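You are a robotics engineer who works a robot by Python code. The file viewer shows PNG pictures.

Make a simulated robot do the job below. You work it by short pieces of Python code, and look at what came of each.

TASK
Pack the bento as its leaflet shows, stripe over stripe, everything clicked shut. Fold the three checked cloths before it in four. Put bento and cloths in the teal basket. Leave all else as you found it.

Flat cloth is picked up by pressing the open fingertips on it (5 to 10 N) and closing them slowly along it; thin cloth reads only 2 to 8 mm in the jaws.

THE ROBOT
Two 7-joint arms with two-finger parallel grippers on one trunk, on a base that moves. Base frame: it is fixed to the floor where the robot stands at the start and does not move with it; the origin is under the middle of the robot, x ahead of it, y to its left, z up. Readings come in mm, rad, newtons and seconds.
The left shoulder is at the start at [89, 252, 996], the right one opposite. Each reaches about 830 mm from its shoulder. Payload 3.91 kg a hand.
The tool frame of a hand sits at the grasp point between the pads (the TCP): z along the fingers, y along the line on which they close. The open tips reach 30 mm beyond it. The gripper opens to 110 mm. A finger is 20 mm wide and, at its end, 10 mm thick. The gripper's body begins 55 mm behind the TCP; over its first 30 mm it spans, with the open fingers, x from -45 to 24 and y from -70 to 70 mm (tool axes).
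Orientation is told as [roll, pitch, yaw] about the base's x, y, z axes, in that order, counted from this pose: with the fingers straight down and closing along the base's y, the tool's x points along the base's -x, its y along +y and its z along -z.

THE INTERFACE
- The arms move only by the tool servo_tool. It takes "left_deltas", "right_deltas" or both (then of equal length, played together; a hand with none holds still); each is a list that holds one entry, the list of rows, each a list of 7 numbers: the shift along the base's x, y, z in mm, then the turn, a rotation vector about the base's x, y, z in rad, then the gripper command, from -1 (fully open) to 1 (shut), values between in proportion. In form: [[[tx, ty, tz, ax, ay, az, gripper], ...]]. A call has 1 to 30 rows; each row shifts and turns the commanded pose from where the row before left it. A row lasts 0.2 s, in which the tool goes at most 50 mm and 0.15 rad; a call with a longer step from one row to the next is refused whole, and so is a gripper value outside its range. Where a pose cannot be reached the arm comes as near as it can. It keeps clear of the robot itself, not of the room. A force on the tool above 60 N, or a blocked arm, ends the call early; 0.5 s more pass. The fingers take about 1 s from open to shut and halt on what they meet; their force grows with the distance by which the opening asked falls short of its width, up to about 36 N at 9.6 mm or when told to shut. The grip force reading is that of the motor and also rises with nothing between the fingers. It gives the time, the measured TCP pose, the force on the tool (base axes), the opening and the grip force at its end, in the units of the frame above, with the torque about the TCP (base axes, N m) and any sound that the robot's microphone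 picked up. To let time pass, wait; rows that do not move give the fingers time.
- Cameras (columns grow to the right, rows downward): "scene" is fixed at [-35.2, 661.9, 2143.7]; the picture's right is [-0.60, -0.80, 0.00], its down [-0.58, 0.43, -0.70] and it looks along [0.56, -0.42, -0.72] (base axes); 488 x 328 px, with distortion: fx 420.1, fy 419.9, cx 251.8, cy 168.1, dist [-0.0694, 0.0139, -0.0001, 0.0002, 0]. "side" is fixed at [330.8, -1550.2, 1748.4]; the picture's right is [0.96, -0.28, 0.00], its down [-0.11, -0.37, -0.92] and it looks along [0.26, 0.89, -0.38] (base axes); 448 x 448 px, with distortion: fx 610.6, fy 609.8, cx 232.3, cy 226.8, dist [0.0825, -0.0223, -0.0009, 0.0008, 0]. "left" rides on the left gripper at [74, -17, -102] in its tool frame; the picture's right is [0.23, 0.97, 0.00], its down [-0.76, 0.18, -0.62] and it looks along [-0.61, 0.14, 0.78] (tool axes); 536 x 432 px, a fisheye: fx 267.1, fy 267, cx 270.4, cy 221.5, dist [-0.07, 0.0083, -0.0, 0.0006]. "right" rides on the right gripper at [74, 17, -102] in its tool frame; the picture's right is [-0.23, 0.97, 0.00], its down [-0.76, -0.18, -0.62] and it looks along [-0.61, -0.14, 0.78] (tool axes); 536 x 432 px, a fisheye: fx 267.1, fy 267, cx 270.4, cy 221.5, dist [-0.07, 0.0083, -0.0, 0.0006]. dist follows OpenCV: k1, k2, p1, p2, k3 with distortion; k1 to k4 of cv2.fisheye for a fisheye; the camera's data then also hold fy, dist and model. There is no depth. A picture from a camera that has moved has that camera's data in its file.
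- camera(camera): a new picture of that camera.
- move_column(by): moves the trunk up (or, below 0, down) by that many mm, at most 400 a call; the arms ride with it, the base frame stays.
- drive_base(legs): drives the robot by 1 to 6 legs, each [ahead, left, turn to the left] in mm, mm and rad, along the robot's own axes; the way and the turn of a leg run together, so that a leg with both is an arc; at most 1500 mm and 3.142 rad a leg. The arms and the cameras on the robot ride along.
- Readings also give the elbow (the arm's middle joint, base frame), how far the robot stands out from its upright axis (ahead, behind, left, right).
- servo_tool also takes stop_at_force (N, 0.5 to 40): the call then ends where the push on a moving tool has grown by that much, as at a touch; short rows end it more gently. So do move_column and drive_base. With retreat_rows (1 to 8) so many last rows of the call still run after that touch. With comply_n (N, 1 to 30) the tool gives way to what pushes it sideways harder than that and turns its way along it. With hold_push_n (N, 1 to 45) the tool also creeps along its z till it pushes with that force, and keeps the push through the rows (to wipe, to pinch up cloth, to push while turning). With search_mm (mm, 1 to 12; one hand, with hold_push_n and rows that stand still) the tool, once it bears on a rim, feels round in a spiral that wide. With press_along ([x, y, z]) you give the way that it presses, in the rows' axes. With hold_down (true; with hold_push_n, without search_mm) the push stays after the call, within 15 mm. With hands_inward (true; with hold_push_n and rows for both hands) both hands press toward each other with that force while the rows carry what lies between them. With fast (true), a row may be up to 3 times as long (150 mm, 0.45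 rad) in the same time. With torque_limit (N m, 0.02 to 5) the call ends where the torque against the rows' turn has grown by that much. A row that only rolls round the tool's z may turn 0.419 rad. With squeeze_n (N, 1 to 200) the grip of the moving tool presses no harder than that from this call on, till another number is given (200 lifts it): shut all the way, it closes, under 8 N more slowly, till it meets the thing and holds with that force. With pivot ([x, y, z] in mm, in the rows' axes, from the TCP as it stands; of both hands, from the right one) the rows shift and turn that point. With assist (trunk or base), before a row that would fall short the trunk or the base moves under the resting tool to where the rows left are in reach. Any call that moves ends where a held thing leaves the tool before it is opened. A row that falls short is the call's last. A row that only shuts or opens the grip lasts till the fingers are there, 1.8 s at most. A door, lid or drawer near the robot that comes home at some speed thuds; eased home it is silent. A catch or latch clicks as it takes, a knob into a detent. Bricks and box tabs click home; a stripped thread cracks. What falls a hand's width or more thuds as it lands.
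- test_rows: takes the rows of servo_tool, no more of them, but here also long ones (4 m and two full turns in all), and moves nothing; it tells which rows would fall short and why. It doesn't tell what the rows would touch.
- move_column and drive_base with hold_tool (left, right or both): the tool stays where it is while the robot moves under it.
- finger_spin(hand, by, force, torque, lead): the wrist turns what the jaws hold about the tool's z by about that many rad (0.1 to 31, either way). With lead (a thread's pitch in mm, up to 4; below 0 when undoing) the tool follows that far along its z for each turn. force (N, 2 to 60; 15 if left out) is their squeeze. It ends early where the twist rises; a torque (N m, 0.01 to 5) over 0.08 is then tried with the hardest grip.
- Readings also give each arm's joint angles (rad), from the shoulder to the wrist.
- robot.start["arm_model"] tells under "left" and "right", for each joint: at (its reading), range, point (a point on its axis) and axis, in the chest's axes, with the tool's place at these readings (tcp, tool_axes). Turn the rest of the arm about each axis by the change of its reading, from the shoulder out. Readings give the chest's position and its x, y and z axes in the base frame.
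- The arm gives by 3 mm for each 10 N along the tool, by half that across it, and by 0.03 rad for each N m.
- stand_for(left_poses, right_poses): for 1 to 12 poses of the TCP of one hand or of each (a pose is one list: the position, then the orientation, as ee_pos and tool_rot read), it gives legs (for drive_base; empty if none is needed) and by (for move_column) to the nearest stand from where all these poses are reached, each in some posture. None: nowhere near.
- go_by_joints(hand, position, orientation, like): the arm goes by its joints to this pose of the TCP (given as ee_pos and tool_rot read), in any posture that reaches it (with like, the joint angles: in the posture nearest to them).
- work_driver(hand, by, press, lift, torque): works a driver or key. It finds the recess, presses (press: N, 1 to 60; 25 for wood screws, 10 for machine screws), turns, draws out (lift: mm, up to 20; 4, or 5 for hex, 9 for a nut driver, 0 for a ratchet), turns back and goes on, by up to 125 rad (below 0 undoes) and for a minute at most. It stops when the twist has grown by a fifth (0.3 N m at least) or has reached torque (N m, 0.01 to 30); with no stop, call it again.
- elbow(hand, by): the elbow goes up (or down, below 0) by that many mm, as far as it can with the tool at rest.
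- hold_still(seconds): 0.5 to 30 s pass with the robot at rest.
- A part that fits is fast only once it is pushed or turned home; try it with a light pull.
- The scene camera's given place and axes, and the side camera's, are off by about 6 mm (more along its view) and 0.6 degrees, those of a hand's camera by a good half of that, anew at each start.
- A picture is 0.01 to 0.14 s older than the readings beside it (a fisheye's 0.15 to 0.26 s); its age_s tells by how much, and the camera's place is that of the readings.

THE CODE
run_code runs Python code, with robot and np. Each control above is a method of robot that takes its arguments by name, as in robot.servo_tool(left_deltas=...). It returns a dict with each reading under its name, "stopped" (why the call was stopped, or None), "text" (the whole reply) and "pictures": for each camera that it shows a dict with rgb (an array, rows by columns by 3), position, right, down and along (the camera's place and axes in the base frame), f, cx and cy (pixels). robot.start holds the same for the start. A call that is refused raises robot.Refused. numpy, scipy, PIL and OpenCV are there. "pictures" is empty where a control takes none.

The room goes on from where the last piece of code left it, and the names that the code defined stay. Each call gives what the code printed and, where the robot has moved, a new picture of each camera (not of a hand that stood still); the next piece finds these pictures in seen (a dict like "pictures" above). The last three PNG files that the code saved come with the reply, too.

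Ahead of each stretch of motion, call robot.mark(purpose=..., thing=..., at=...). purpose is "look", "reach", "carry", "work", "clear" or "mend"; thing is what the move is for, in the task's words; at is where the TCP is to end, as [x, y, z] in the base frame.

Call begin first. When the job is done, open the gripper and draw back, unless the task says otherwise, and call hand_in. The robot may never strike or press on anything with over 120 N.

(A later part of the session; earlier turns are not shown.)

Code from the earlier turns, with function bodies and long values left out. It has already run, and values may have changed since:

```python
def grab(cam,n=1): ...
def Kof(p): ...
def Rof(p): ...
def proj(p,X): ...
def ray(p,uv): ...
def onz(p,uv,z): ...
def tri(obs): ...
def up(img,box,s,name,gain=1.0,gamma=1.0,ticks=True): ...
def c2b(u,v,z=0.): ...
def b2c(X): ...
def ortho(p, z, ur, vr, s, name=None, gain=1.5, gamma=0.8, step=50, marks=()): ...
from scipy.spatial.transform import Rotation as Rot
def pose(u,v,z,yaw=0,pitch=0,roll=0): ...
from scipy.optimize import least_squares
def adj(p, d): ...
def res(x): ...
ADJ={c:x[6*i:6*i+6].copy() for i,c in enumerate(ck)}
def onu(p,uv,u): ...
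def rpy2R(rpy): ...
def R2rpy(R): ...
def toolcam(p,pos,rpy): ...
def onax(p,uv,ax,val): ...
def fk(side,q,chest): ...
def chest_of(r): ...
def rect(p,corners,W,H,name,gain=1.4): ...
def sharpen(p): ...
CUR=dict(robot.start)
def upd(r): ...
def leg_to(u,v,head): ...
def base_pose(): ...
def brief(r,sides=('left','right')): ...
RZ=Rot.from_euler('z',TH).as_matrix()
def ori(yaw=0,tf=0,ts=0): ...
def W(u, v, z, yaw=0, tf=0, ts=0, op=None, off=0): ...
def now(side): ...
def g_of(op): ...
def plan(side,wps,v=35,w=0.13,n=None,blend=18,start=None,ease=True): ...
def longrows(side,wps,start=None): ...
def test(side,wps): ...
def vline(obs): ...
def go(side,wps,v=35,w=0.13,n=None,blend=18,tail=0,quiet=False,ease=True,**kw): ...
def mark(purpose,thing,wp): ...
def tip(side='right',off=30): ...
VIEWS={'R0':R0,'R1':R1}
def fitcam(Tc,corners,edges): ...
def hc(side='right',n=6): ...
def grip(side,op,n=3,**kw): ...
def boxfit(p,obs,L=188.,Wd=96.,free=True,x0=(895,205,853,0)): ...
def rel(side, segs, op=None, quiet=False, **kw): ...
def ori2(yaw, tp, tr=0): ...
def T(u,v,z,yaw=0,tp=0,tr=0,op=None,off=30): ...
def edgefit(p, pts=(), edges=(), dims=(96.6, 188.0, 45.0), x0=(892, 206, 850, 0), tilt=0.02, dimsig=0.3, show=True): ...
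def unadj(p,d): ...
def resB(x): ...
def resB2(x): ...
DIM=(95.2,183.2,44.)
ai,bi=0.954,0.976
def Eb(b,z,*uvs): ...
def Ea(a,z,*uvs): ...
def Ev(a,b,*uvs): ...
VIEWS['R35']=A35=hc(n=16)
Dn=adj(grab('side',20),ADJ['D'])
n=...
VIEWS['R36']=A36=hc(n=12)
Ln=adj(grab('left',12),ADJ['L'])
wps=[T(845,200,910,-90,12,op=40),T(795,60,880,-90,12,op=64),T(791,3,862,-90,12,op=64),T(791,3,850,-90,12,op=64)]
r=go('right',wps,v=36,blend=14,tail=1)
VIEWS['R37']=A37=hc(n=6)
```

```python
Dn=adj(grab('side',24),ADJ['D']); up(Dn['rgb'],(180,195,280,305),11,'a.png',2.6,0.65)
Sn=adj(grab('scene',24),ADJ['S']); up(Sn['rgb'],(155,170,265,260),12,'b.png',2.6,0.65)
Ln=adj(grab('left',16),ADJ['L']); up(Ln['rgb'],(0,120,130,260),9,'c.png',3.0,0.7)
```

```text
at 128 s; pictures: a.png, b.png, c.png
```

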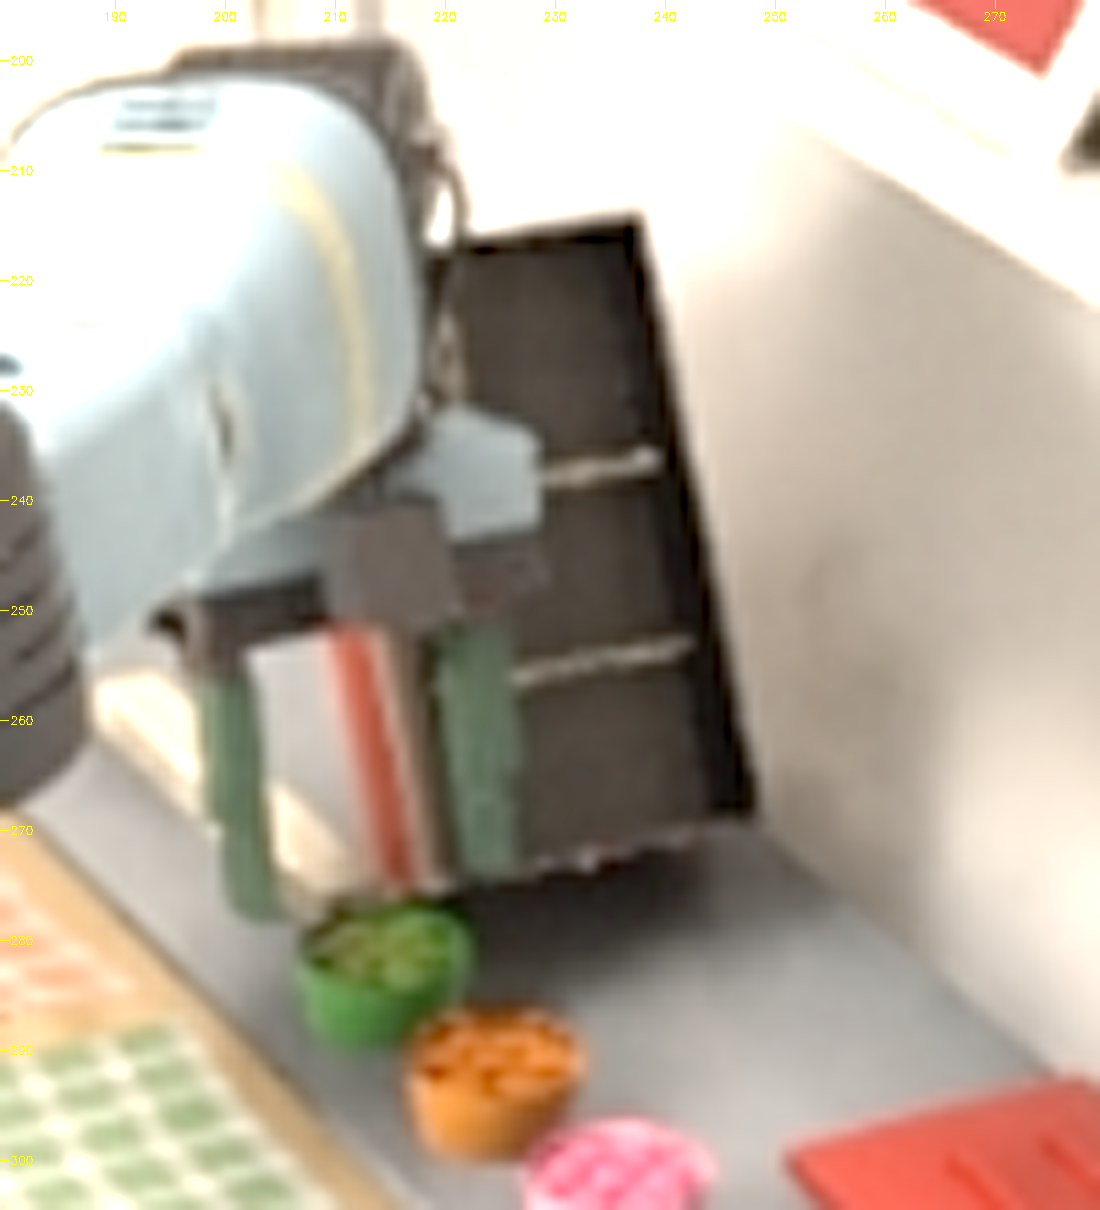

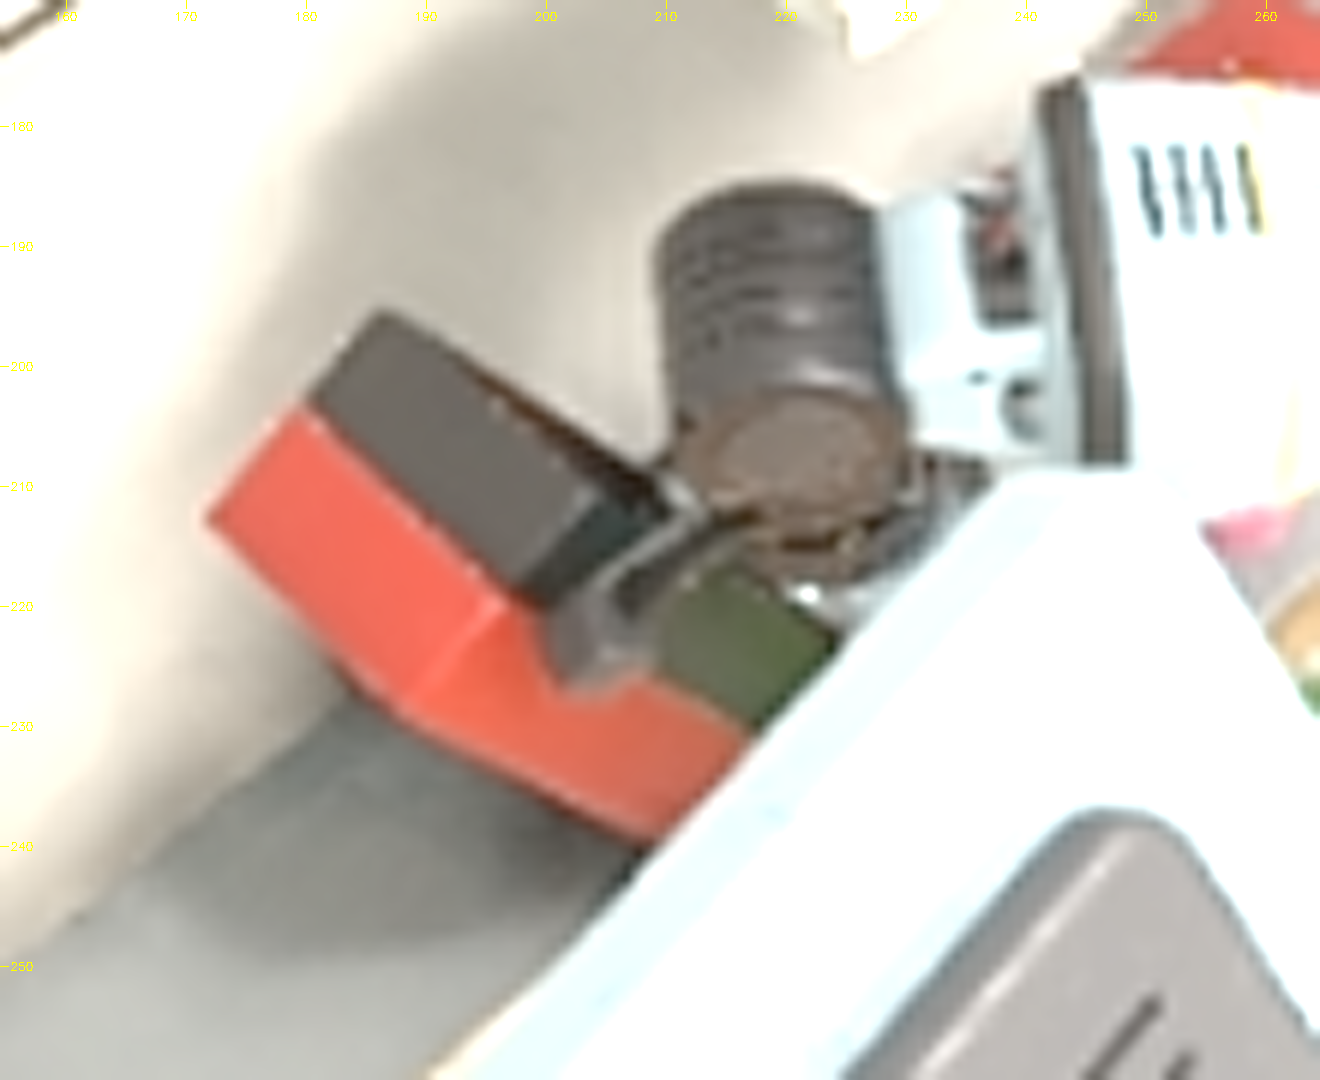

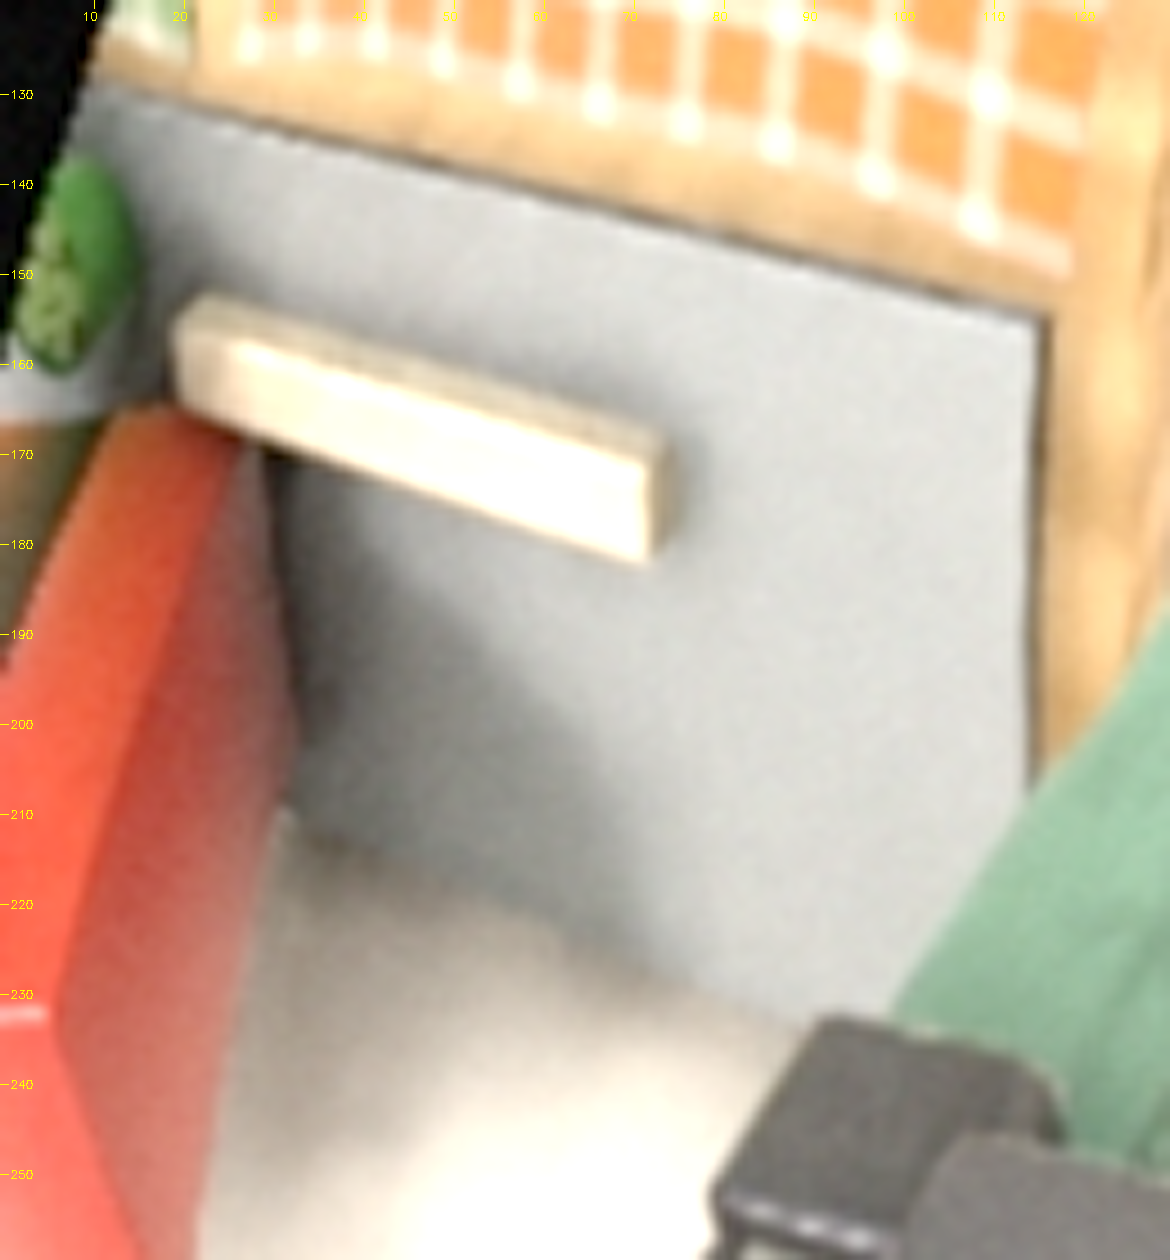

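```python
HS=82.
def stackfit(obs,x0):
    def M(x,loc): return (Rot.from_euler('xyz',x[3:6]).apply(np.array(loc,float).reshape(-1,3)*np.array([47.6,91.6,1]))+x[:3])@RZ.T
    def rs(x):
        r=[]
        for p,l,uv in obs: r+=list((proj(p,M(x,l))[0]-uv))
        return np.array(r)
    s=least_squares(rs,x0,x_scale=[1,1,1,.01,.01,.01]); print(s.x[:3],np.degrees(s.x[3:]),s.fun); return s.x,(lambda loc:M(s.x,loc))
obs=[(Sn,(1,1,HS),(186.5,195.3)),(Sn,(1,1,0),(171.7,212.5)),(Sn,(-1,1,0),(188,228.5)),(Sn,(-1,1,44),(196.3,219.7)),(Sn,(-1,1,HS),(203.5,210.5)),(Sn,(1,1,44),(179.5,203.3)),
(Dn,(1,1,HS),(237.3,213.8)),(Dn,(1,-1,HS),(248,268.3)),(Ln,(-1,1,0),(5,232)),(Ln,(-1,-1,0),(28,166)),(Ln,(1,-1,0),(33,203))]
sx,MS=stackfit(obs,[880,110,890,1.0,0,0])
for l in [(-1,-1,0),(1,-1,0),(-1,-1,HS),(1,-1,HS),(-1,1,0),(1,1,0),(-1,1,HS),(1,1,HS),(0,0,33)]: print(l,b2c(MS(l))[0])
Rs=RZ@Rot.from_euler('xyz',sx[3:6]).as_matrix(); o=RZ@sx[:3]
p,R=now('right')
def inbox(loc): return Rs.T@(p+R@np.array(loc,float)-o)
for nm,l in [('tip in +x',(10,32.2,30)),('tip in -x',(-10,32.2,30)),('tip out +x',(10,42.2,30)),('tip out -x',(-10,42.2,30)),('step',(10,47,0)),('base',(10,47,-45)),('base in',(10,32,-45)),('housing',(24,52,-55)),('housing top',(24,52,-120)),('cam',(77,16,-100)),('wrist',(0,0,-190))]: print(nm,'world',b2c(p+R@np.array(l,float)),'box',inbox(l))
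print(CUR['right_force'],CUR['right_ft_torque'])
up(A37['rgb'],(240,0,536,432),3,'a.png',3.0,0.6)
```

```text
[877.4 115.4 895.8] [61.4 -0.7 -4.4] [ 0.1 -0.2 -0.1  0.6  0.3  0.6  0.3 -0.6  0.2  0.   0.2  0.1 -0.1  0.1  0.3 -0.4  0.1  0.4  0.4  0.6 -0.2 -0.8]
(-1, -1, 0) [827.6  75.4 814.7]
(1, -1, 0) [922.5  68.1 815.9]
(-1, -1, 82.0) [821.6   3.6 853.9]
(1, -1, 82.0) [916.5  -3.7 855.1]
(-1, 1, 0) [832.3 162.8 975.6]
(1, 1, 0) [927.2 155.5 976.8]
(-1, 1, 82.0) [ 826.2   91.1 1014.8]
(1, 1, 82.0) [ 921.1   83.8 1016. ]
(0, 0, 33) [875.   86.6 911.5]
tip in +x world [822.7  12.9 848.9] box [-47.3 -91.6  71.4]
tip in -x world [822.7  -6.7 853.1] box [-45.7 -97.2  90.5]
tip out +x world [832.7  12.9 848.9] box [-37.3 -91.3  70.6]
tip out -x world [832.7  -6.6 853.1] box [-35.8 -96.9  89.8]
step world [837.4  19.2 878.2] box [-32.7 -62.4  78.8]
base world [837.2  28.8 922.2] box [-33.  -19.2  91.5]
base in world [822.2  28.7 922.2] box [-48.  -19.6  92.6]
housing world [842.2  44.6 929. ] box [-29.2  -5.5  80.5]
housing top world [842.   58.3 992.6] box [-29.7  56.8  98.9]
cam world [806.  105.8 961.7] box [-69.6  51.5  45.2]
wrist world [ 789.8   49.6 1065.9] box [-80.1 115.8 145.4]
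[0.1, -0.4, 3.6] [0.13, -0.15, 0.02]
at 128 s; pictures: a.png
```

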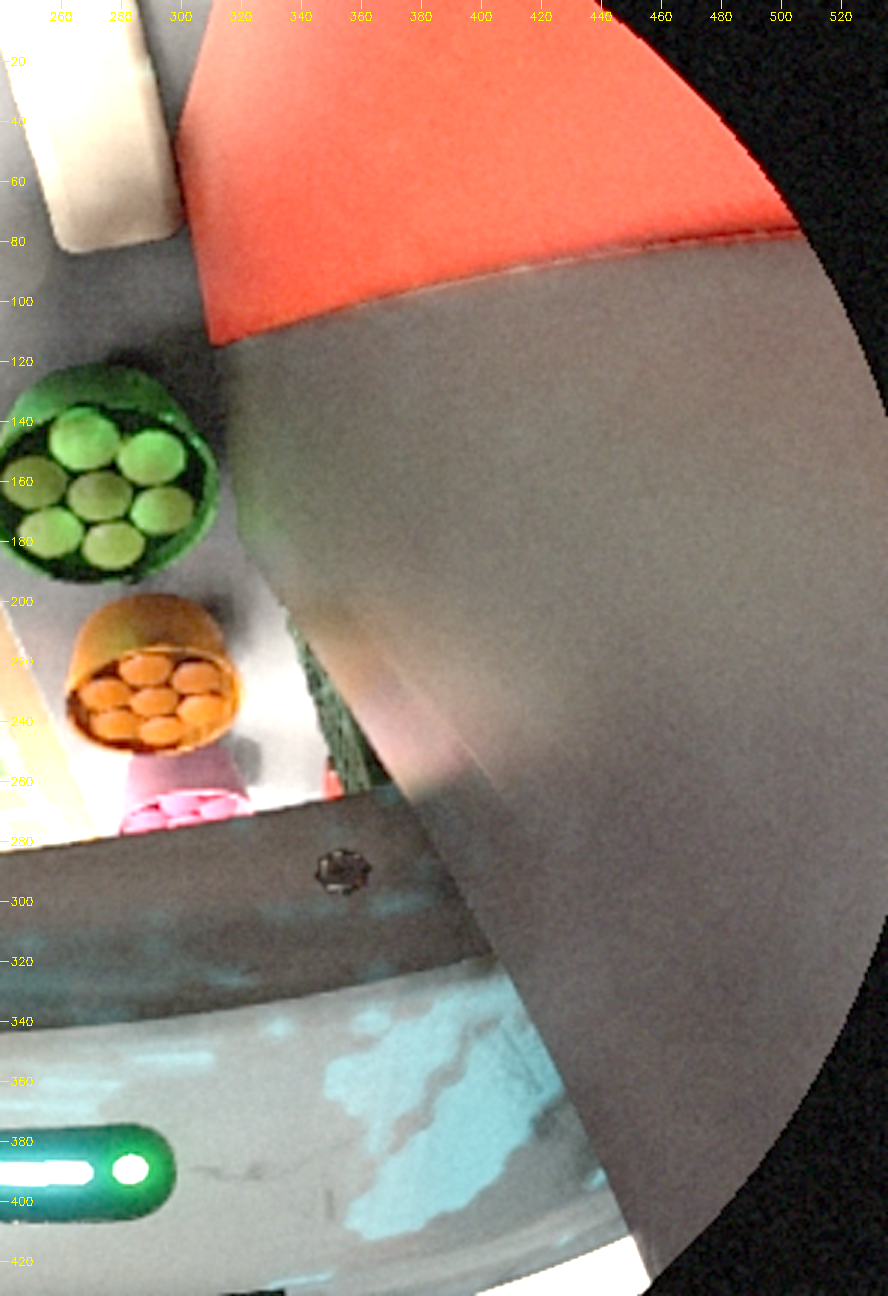

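```python
t0=tip()
def arc(ang,rad,du):
    kv=75-rad*np.sin(np.radians(ang)); kz=812+rad*np.cos(np.radians(ang))
    return T(t0[0]+du,kv+9.8,kz-2.1,-90,12)
mark('mend','bento',arc(-8,68,11))
r=go('right',[arc(55,83,1.5),arc(48,75,3),arc(40,70,4.5),arc(32,68,5.5)],v=6,blend=3,ease=False,tail=1,stop_at_force=14)
print(tip())
Dn=adj(grab('side',12),ADJ['D']); up(Dn['rgb'],(170,195,280,305),10,'a.png',2.6,0.65)
Ln=adj(grab('left',8),ADJ['L']); up(Ln['rgb'],(0,120,130,280),8,'c.png',3.0,0.7)
```

```text
t 130.8 stopped: None
  right uvz [796.6  54.8 895.5] rpy_c [ -0.3 -11.9 -89.8] F_uvz [-0.  -0.1  0.1] T [0.02, -0.0, 0.0] open 64.2 gf 0.1 q [2.5, 0.8, -1.74, 1.63, 1.66, -1.77, 2.5] elb [ 594.4 -137.6 1066. ]
  | right joints allow a turn about the tool's z of: [0.524, -5.411] | stops so far: 1
[796.5  48.6 866.1]
at 131 s; pictures: scene, right, side, a.png, c.png
```

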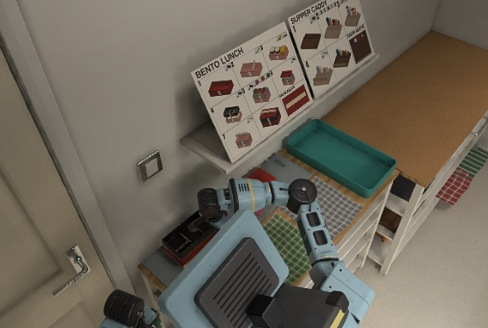

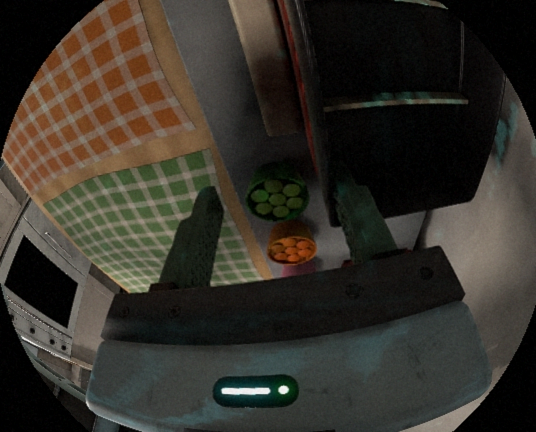

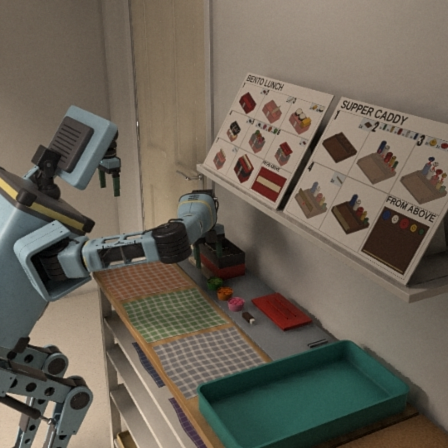

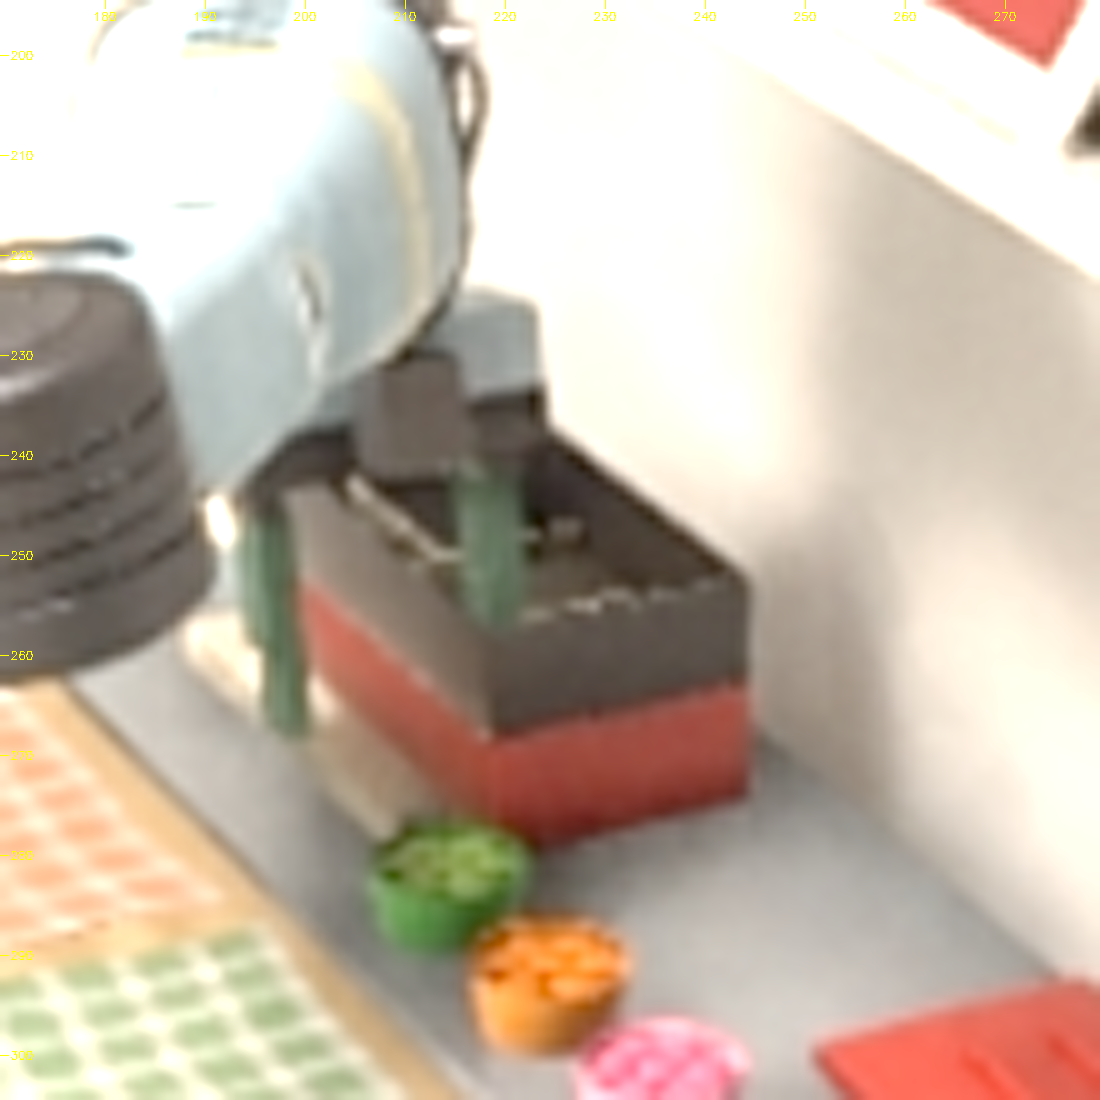

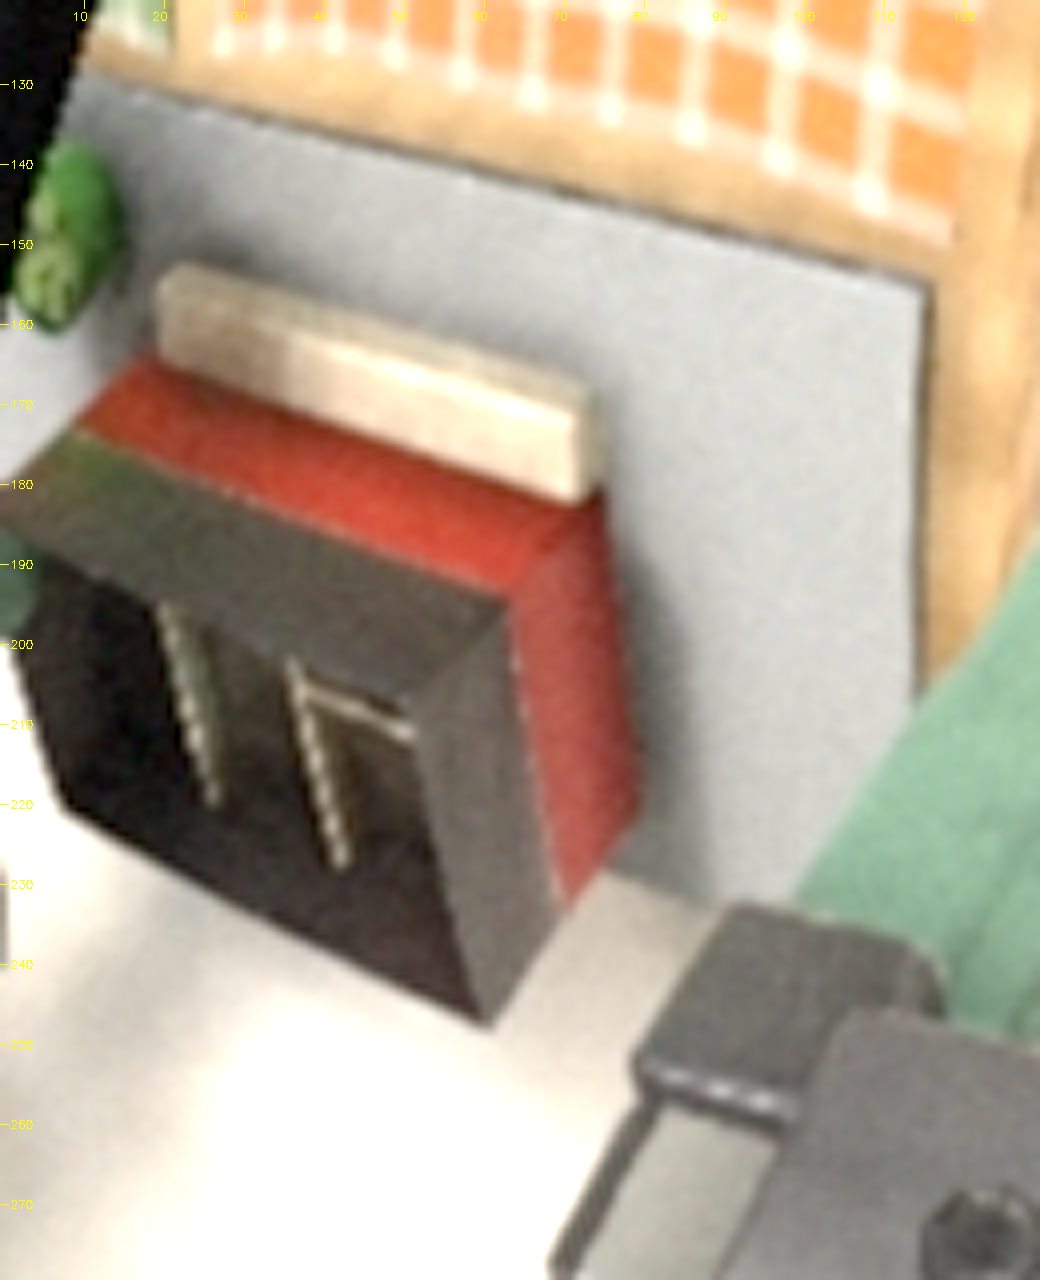

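```python
VIEWS['R38']=A38=hc(n=16)
Sn=adj(grab('scene',16),ADJ['S'])
obs=[(Ln,(1,1,HS),(60.5,248.3)),(Ln,(-1,1,HS),(51,206)),(Ln,(1,-1,HS),(7,220.5)),(Ln,(1,1,0),(80,221)),(Ln,(-1,1,44),(63,193.7)),(Ln,(-1,-1,44),(8.5,173.5)),
(Dn,(1,-1,HS),(244.5,251.8)),(Dn,(1,-1,0),(244.3,274.3)),(Dn,(-1,-1,44),(218.8,268.5)),(Dn,(-1,1,HS),(198,243))]
sx,MS=stackfit(obs,[872,125,810,0,0,0])
print(b2c(MS([(-1,-1,HS),(1,-1,HS),(-1,1,HS),(1,1,HS)])))
up(A38['rgb'],(220,0,536,280),4.2,'a.png',3.2,0.6)
```

```text
[880.7 125.9 808.3] [-1.3 -2.6 -0.6] [-0.2 -1.3  1.2  0.4 -0.1  0.1 -1.3 -0.3  0.4  0.3  0.1  0.1 -0.   0.5  1.2 -0.1  0.8  0.9 -1.8 -2.8]
[[828.4  36.7 890. ]
 [923.5  35.7 894.4]
 [830.5 219.8 886. ]
 [925.6 218.8 890.3]]
at 131 s; pictures: a.png
```

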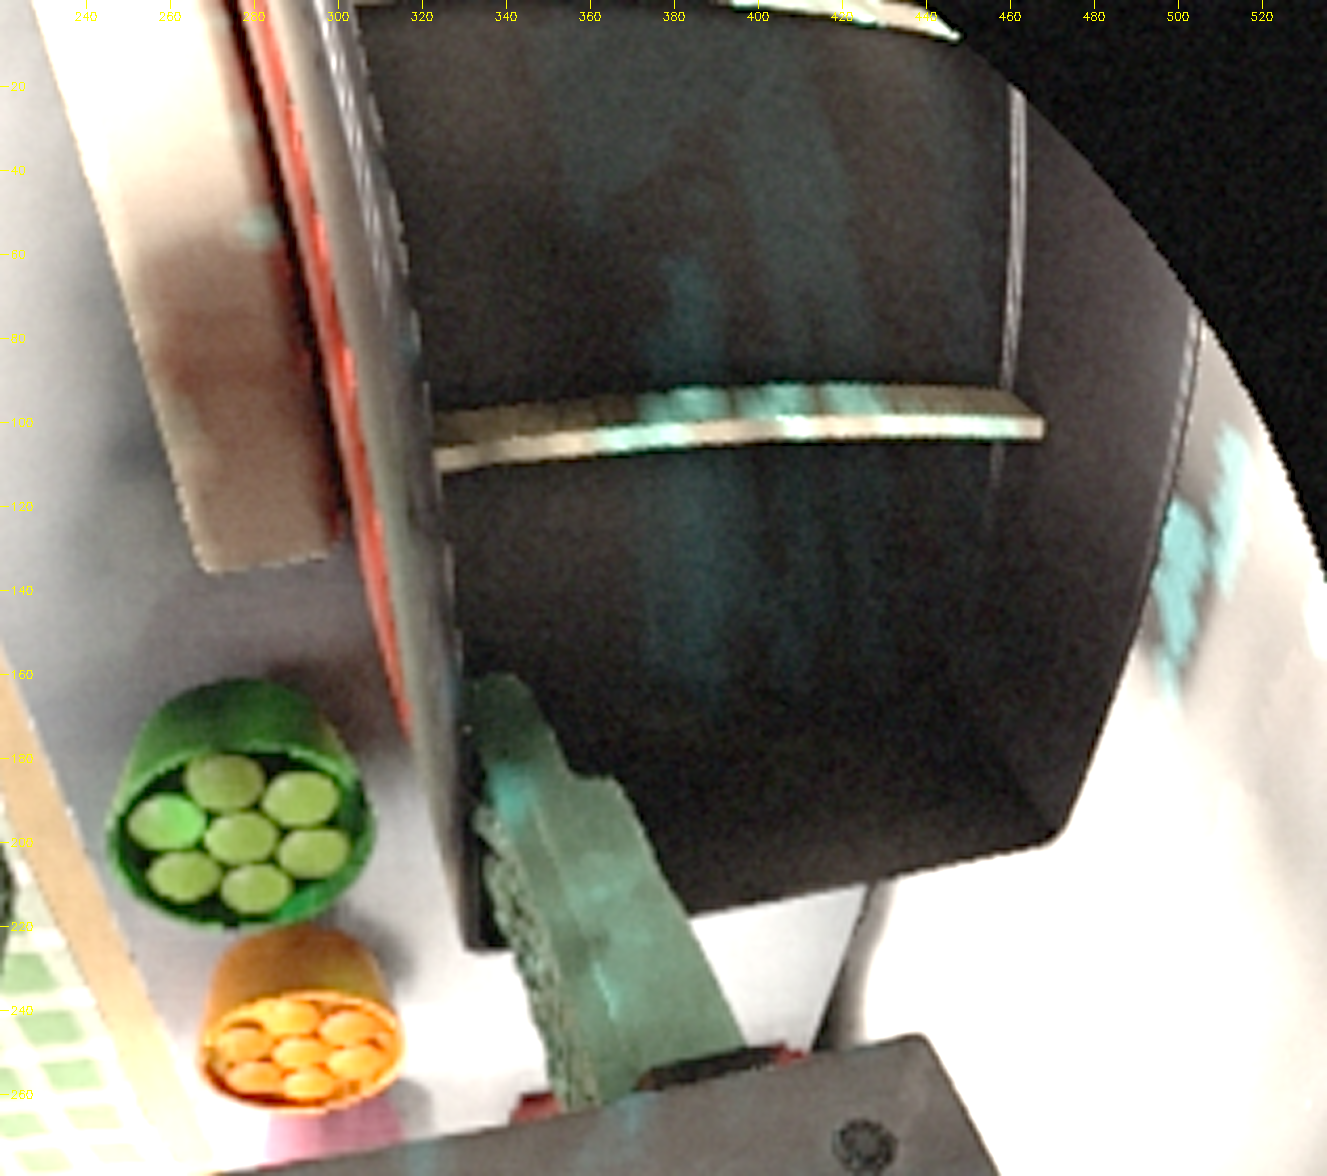

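```python
E=Ea(1,0,(506,80),(489,160))+Ea(-ai,0,(307,5),(316,60),(327.5,130))+Eb(-1,0,(400,214.5),(460,201.5))+Ea(-1,-82,(283,20),(297,100))[:0]
kx,MK=edgefit(A38,[],E,dims=DIM,x0=(876,125,892,0),tilt=0.004)
print(b2c(MK([(-1,-1,0),(1,-1,0),(-1,1,0),(1,1,0)])), tip())
print('dividers',b2c(onz(A38,[(323.5,109.3),(468,101),(400,1),(445,7)],kx[2]-22)))
print('case',b2c(onz(A38,[(267,135.5),(298,133),(237,20),(270,20)],820)))
```

```text
box [872.4 130.6 893.7] yaw,rx,ry [0.24, -0.16, 0.06] [ 95.2 183.2] res [-1.7  1.9  1.9 -1.9 -0.1  0.6 -0.7]
[[825.2  38.8 894. ]
 [920.4  39.2 893.9]
 [824.4 222.  893.5]
 [919.6 222.4 893.4]] [796.5  48.6 866.1]
dividers [[830.   94.9 871.7]
 [914.2  95.5 871.7]
 [870.6 146.6 871.7]
 [895.1 147.5 871.7]]
case [[796.9  54.6 820. ]
 [818.1  51.7 820. ]
 [799.2 139.8 820. ]
 [816.9 135.  820. ]]
at 131 s; pictures: none, as the robot has not moved
```

```python
mark('mend','bento',T(834,153,868,-90,12))
r=go('right',[T(808,62,869,-90,12,op=60),T(826.2,73,869,-90,12,op=24)],v=12,blend=4,ease=False,stop_at_force=6)
if not r['stopped']:
    r=grip('right',0,n=1)
    print(tip())
    if r['right_opening']>0.8:
        r=rel('right',[(0,0,7,3),(0,0,0,2)])
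VIEWS['R39']=A39=hc(n=8)
Dn=adj(grab('side',12),ADJ['D']); up(Dn['rgb'],(170,205,270,300),11,'a.png',2.6,0.65)
```

```text
t 132.8 stopped: None
  right uvz [826.   79.5 898.1] rpy_c [  0.1 -11.9 -89.9] F_uvz [-0.1  0.   0.1] T [-0.02, 0.0, -0.01] open 24.2 gf 0.0 q [2.49, 0.68, -1.76, 1.48, 1.67, -1.75, 2.46] elb [ 613.4 -104.8 1071. ]
  | right joints allow a turn about the tool's z of: [0.524, -5.411] | stops so far: 1
t 133.6 stopped: None
  right uvz [826.   79.5 898.4] rpy_c [  0.1 -11.9 -89.9] F_uvz [-0.4 -0.3  0.2] T [-0.01, -0.06, 0.02] open 2.3 gf 35.9 q [2.49, 0.68, -1.76, 1.48, 1.67, -1.75, 2.46] elb [ 613.4 -104.8 1071. ]
  | right joints allow a turn about the tool's z of: [0.524, -5.411] | stops so far: 1
[826.   73.3 869. ]
t 134.7 stopped: None
  right uvz [826.5  79.8 903.8] rpy_c [ -0.3 -12.4 -89.8] F_uvz [ 0.1  0.3 -4.6] T [-0.27, 0.21, -0.01] open 2.1 gf 35.8 q [2.5, 0.67, -1.76, 1.46, 1.67, -1.77, 2.45] elb [ 614.  -101.7 1074. ]
  | right joints allow a turn about the tool's z of: [0.524, -5.411] | stops so far: 1
  tip [826.4  73.3 874.5]
at 135 s; pictures: scene, right, side, a.png
```

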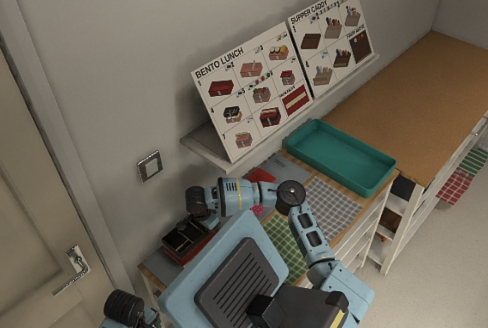

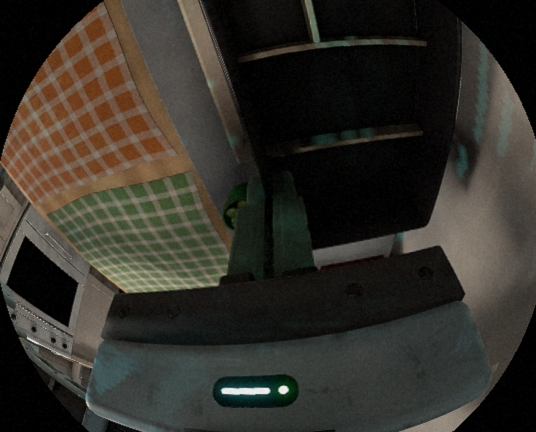

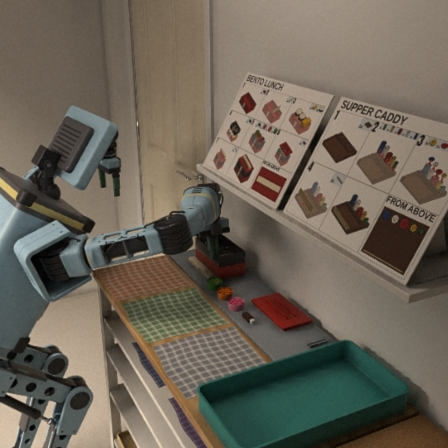

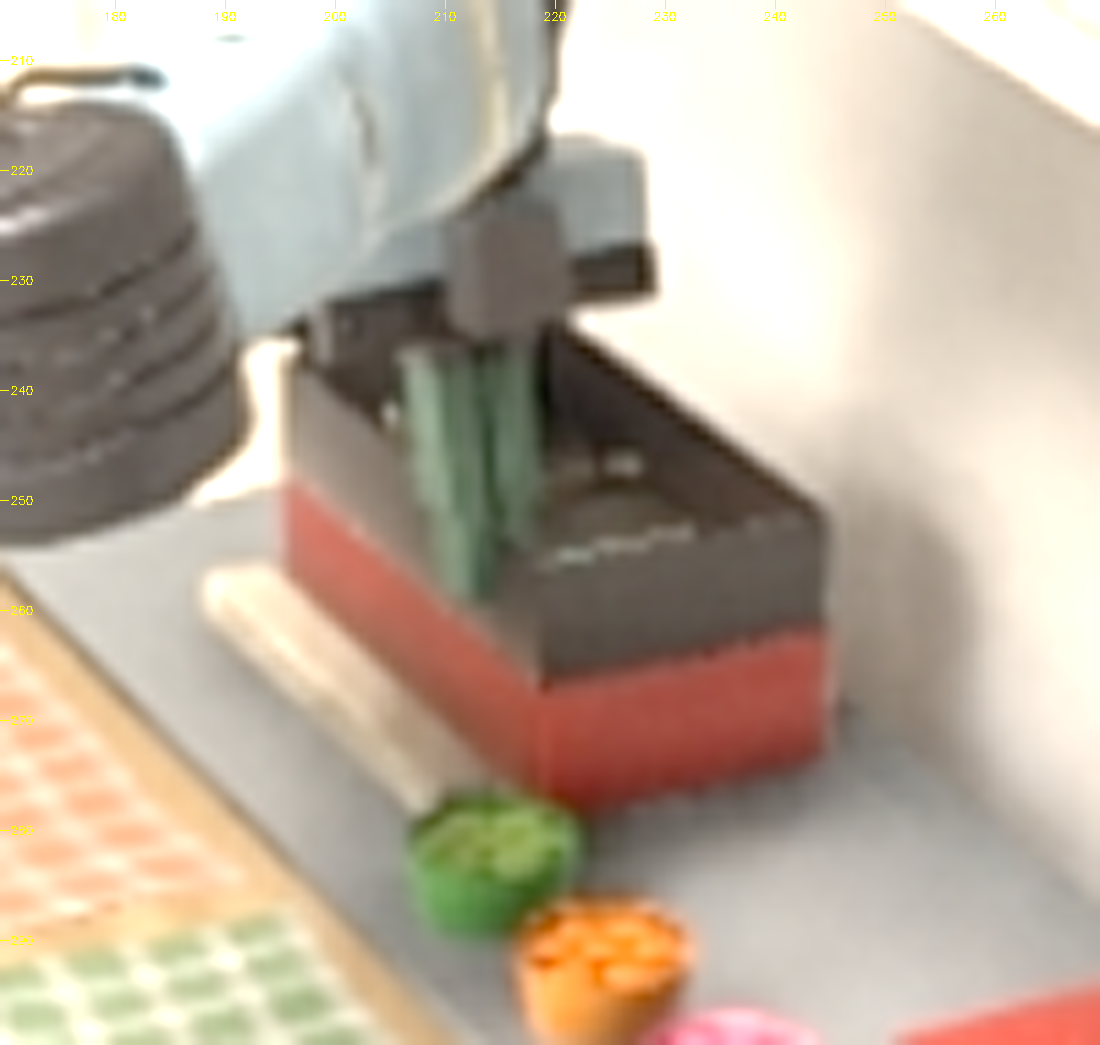

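```python
r=rel('right',[(3,6,0,1),(5,68,0,4),(0,6,0,1),(0,0,-7.3,3),(0,0,0,1)])
r=grip('right',14,n=2)
def handpts(op,held=None):
    P=[]
    for s in(1,-1):
        for z in (30,20,10,0):
            for x in(-10,10):
                for d in(0,10): P.append((x,s*(op/2+d),z))
        for z in (-1,-15,-30,-45):
            for x in(-10,10):
                for d in(0,15): P.append((x,s*(op/2+d),z))
        for z in (-45,-70): 
            for x in(-12,12): P.append((x,s*(op/2+15),z))
    for z in(-55,-85,-120):
        for x in(-45,-10,24):
            for y in np.linspace(-52,52,5): P.append((x,y,z))
    for x in(60,92):
        for y in(-35,0,35):
            for z in(-85,-120): P.append((x,y,z))
    for a in np.linspace(0,2*np.pi,10,endpoint=False):
        for z in(-150,-190,-235): P.append((55*np.cos(a),55*np.sin(a),z))
    return np.array(P,float)
OB={'wall':(968,1100,-2000,2000,0,2000),'shelf':(750,970,-880,42,1202,1500),'counter':(477,955,-1500,325,700,805),'mat':(754,955,-470,311,700,808),
'bento':(832,928,118,303,800,894),'case':(798,823,52,229,800,822),'green':(767,818,-22,29,800,835),'orange':(767,818,-96,-45,800,835),'pink':(767,818,-172,-121,800,835),
'soy':(779,802,-262,-200,800,824),'lid':(843,942,-337,-146,800,828),
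'bkL':(497,945,-510,-500,800,872),'bkR':(497,945,-745,-735,800,872),'bkN':(497,507,-745,-500,800,872),'bkF':(935,945,-745,-500,800,872)}
def clear(side,wps,held=None,skip=(),show=True,**kw):
    rows,g,poses=plan(side,wps,n=60,ease=False,**{k:v for k,v in kw.items() if k in('v','w','blend','start')})
    best={}
    for (p,R),row in zip(poses,rows):
        op=(1-row[6])*55; L=handpts(op if held is None else held[0])
        if held is not None: L=np.r_[L,held[1]]
        X=b2c(p+L@R.T)
        for k,b in OB.items():
            if k in skip: continue
            lo=np.array(b[0::2]);hi=np.array(b[1::2]); d=np.maximum(lo-X,X-hi); dist=np.where((d<0).all(1),d.max(1),np.linalg.norm(np.maximum(d,0),axis=1)).min()
            best[k]=min(best.get(k,1e9),dist)
    near={k:round(float(v),1) for k,v in best.items() if v<25}
    if show: print('clearance',near)
    return min(best.values())
mark('clear','bento',T(834,153,915,-90,12))
t=tip()
r=go('right',[T(t[0],t[1]+4,912,-90,12)],v=18)
print(tip())
wps=[T(805,140,915,-90,12,op=30),T(785,70,905,-90,12,op=60),T(791,3,870,-90,12,op=64),T(792,3,850,-90,12,op=64)]
clear('right',wps,blend=14,v=36)
```

```text
t 136.8 stopped: None
  right uvz [834.2 158.7 898.8] rpy_c [  0.3 -11.9 -90. ] F_uvz [-0.1  0.3 -3.7] T [-0.16, 0.16, 0.01] open 2.1 gf 36.2 q [2.48, 0.48, -1.75, 1.35, 1.7, -1.75, 2.54] elb [ 637.3  -41.3 1074. ]
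  | right joints allow a turn about the tool's z of: [0.524, -5.411] | stops so far: 1
  tip [834.4 152.5 869.4]
t 138.0 stopped: None
  right uvz [834.3 158.7 898.3] rpy_c [  0.3 -11.9 -90. ] F_uvz [-0.1  0.2  0. ] T [-0.02, -0.02, 0.01] open 14.3 gf 0.1 q [2.48, 0.48, -1.74, 1.35, 1.7, -1.75, 2.54] elb [ 637.5  -40.4 1073.8]
  | right joints allow a turn about the tool's z of: [0.524, -5.411] | stops so far: 1
t 139.2 stopped: None
  right uvz [834.1 163.5 941.2] rpy_c [ -0.1 -12.2 -89.8] F_uvz [-0.2  0.2 -0.3] T [-0.03, -0.01, 0.0] open 14.3 gf 0.1 q [2.52, 0.44, -1.71, 1.28, 1.73, -1.83, 2.51] elb [ 635.6  -29.3 1091.1]
  | right joints allow a turn about the tool's z of: [0.524, -5.411] | stops so far: 1
[834.  157.2 911.9]
clearance {'bento': 14.9, 'green': 14.2}
at 139 s; pictures: scene, right, side
```

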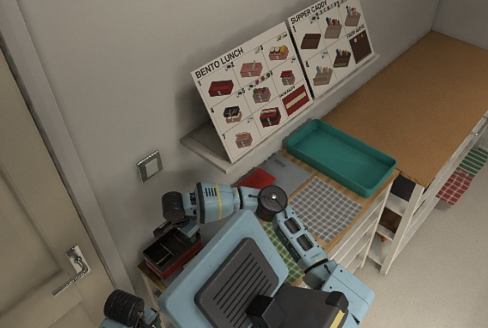

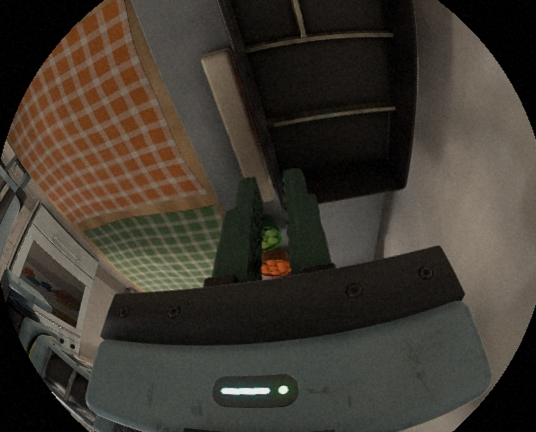

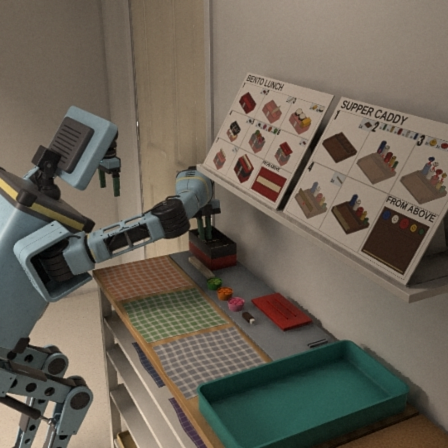

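```python
VIEWS['R40']=A40=hc(n=12)
ortho(A40,870,(820,945),(105,315),6,'a.png',3.2,0.6,step=20)
mark('reach','green cup',T(792.5,3,823,-90,12))
r=go('right',wps,v=36,blend=14,tail=1)
print(tip())
VIEWS['R41']=A41=hc(n=6)
ortho(A41,833,(740,860),(-190,60),5,'b.png',2.0,0.8,step=20);
```

```text
t 141.3 stopped: None
  right uvz [792.4   8.6 879.6] rpy_c [ -0.1 -11.8 -90.1] F_uvz [-0.   0.3  0.1] T [-0.03, -0.0, 0.01] open 62.9 gf 0.1 q [2.5, 0.91, -1.78, 1.68, 1.62, -1.74, 2.43] elb [ 573.  -168.9 1056.1]
  | right joints allow a turn about the tool's z of: [0.524, -5.411] | stops so far: 1
[792.3   2.5 850.2]
at 141 s; pictures: scene, right, side, a.png, b.png
```

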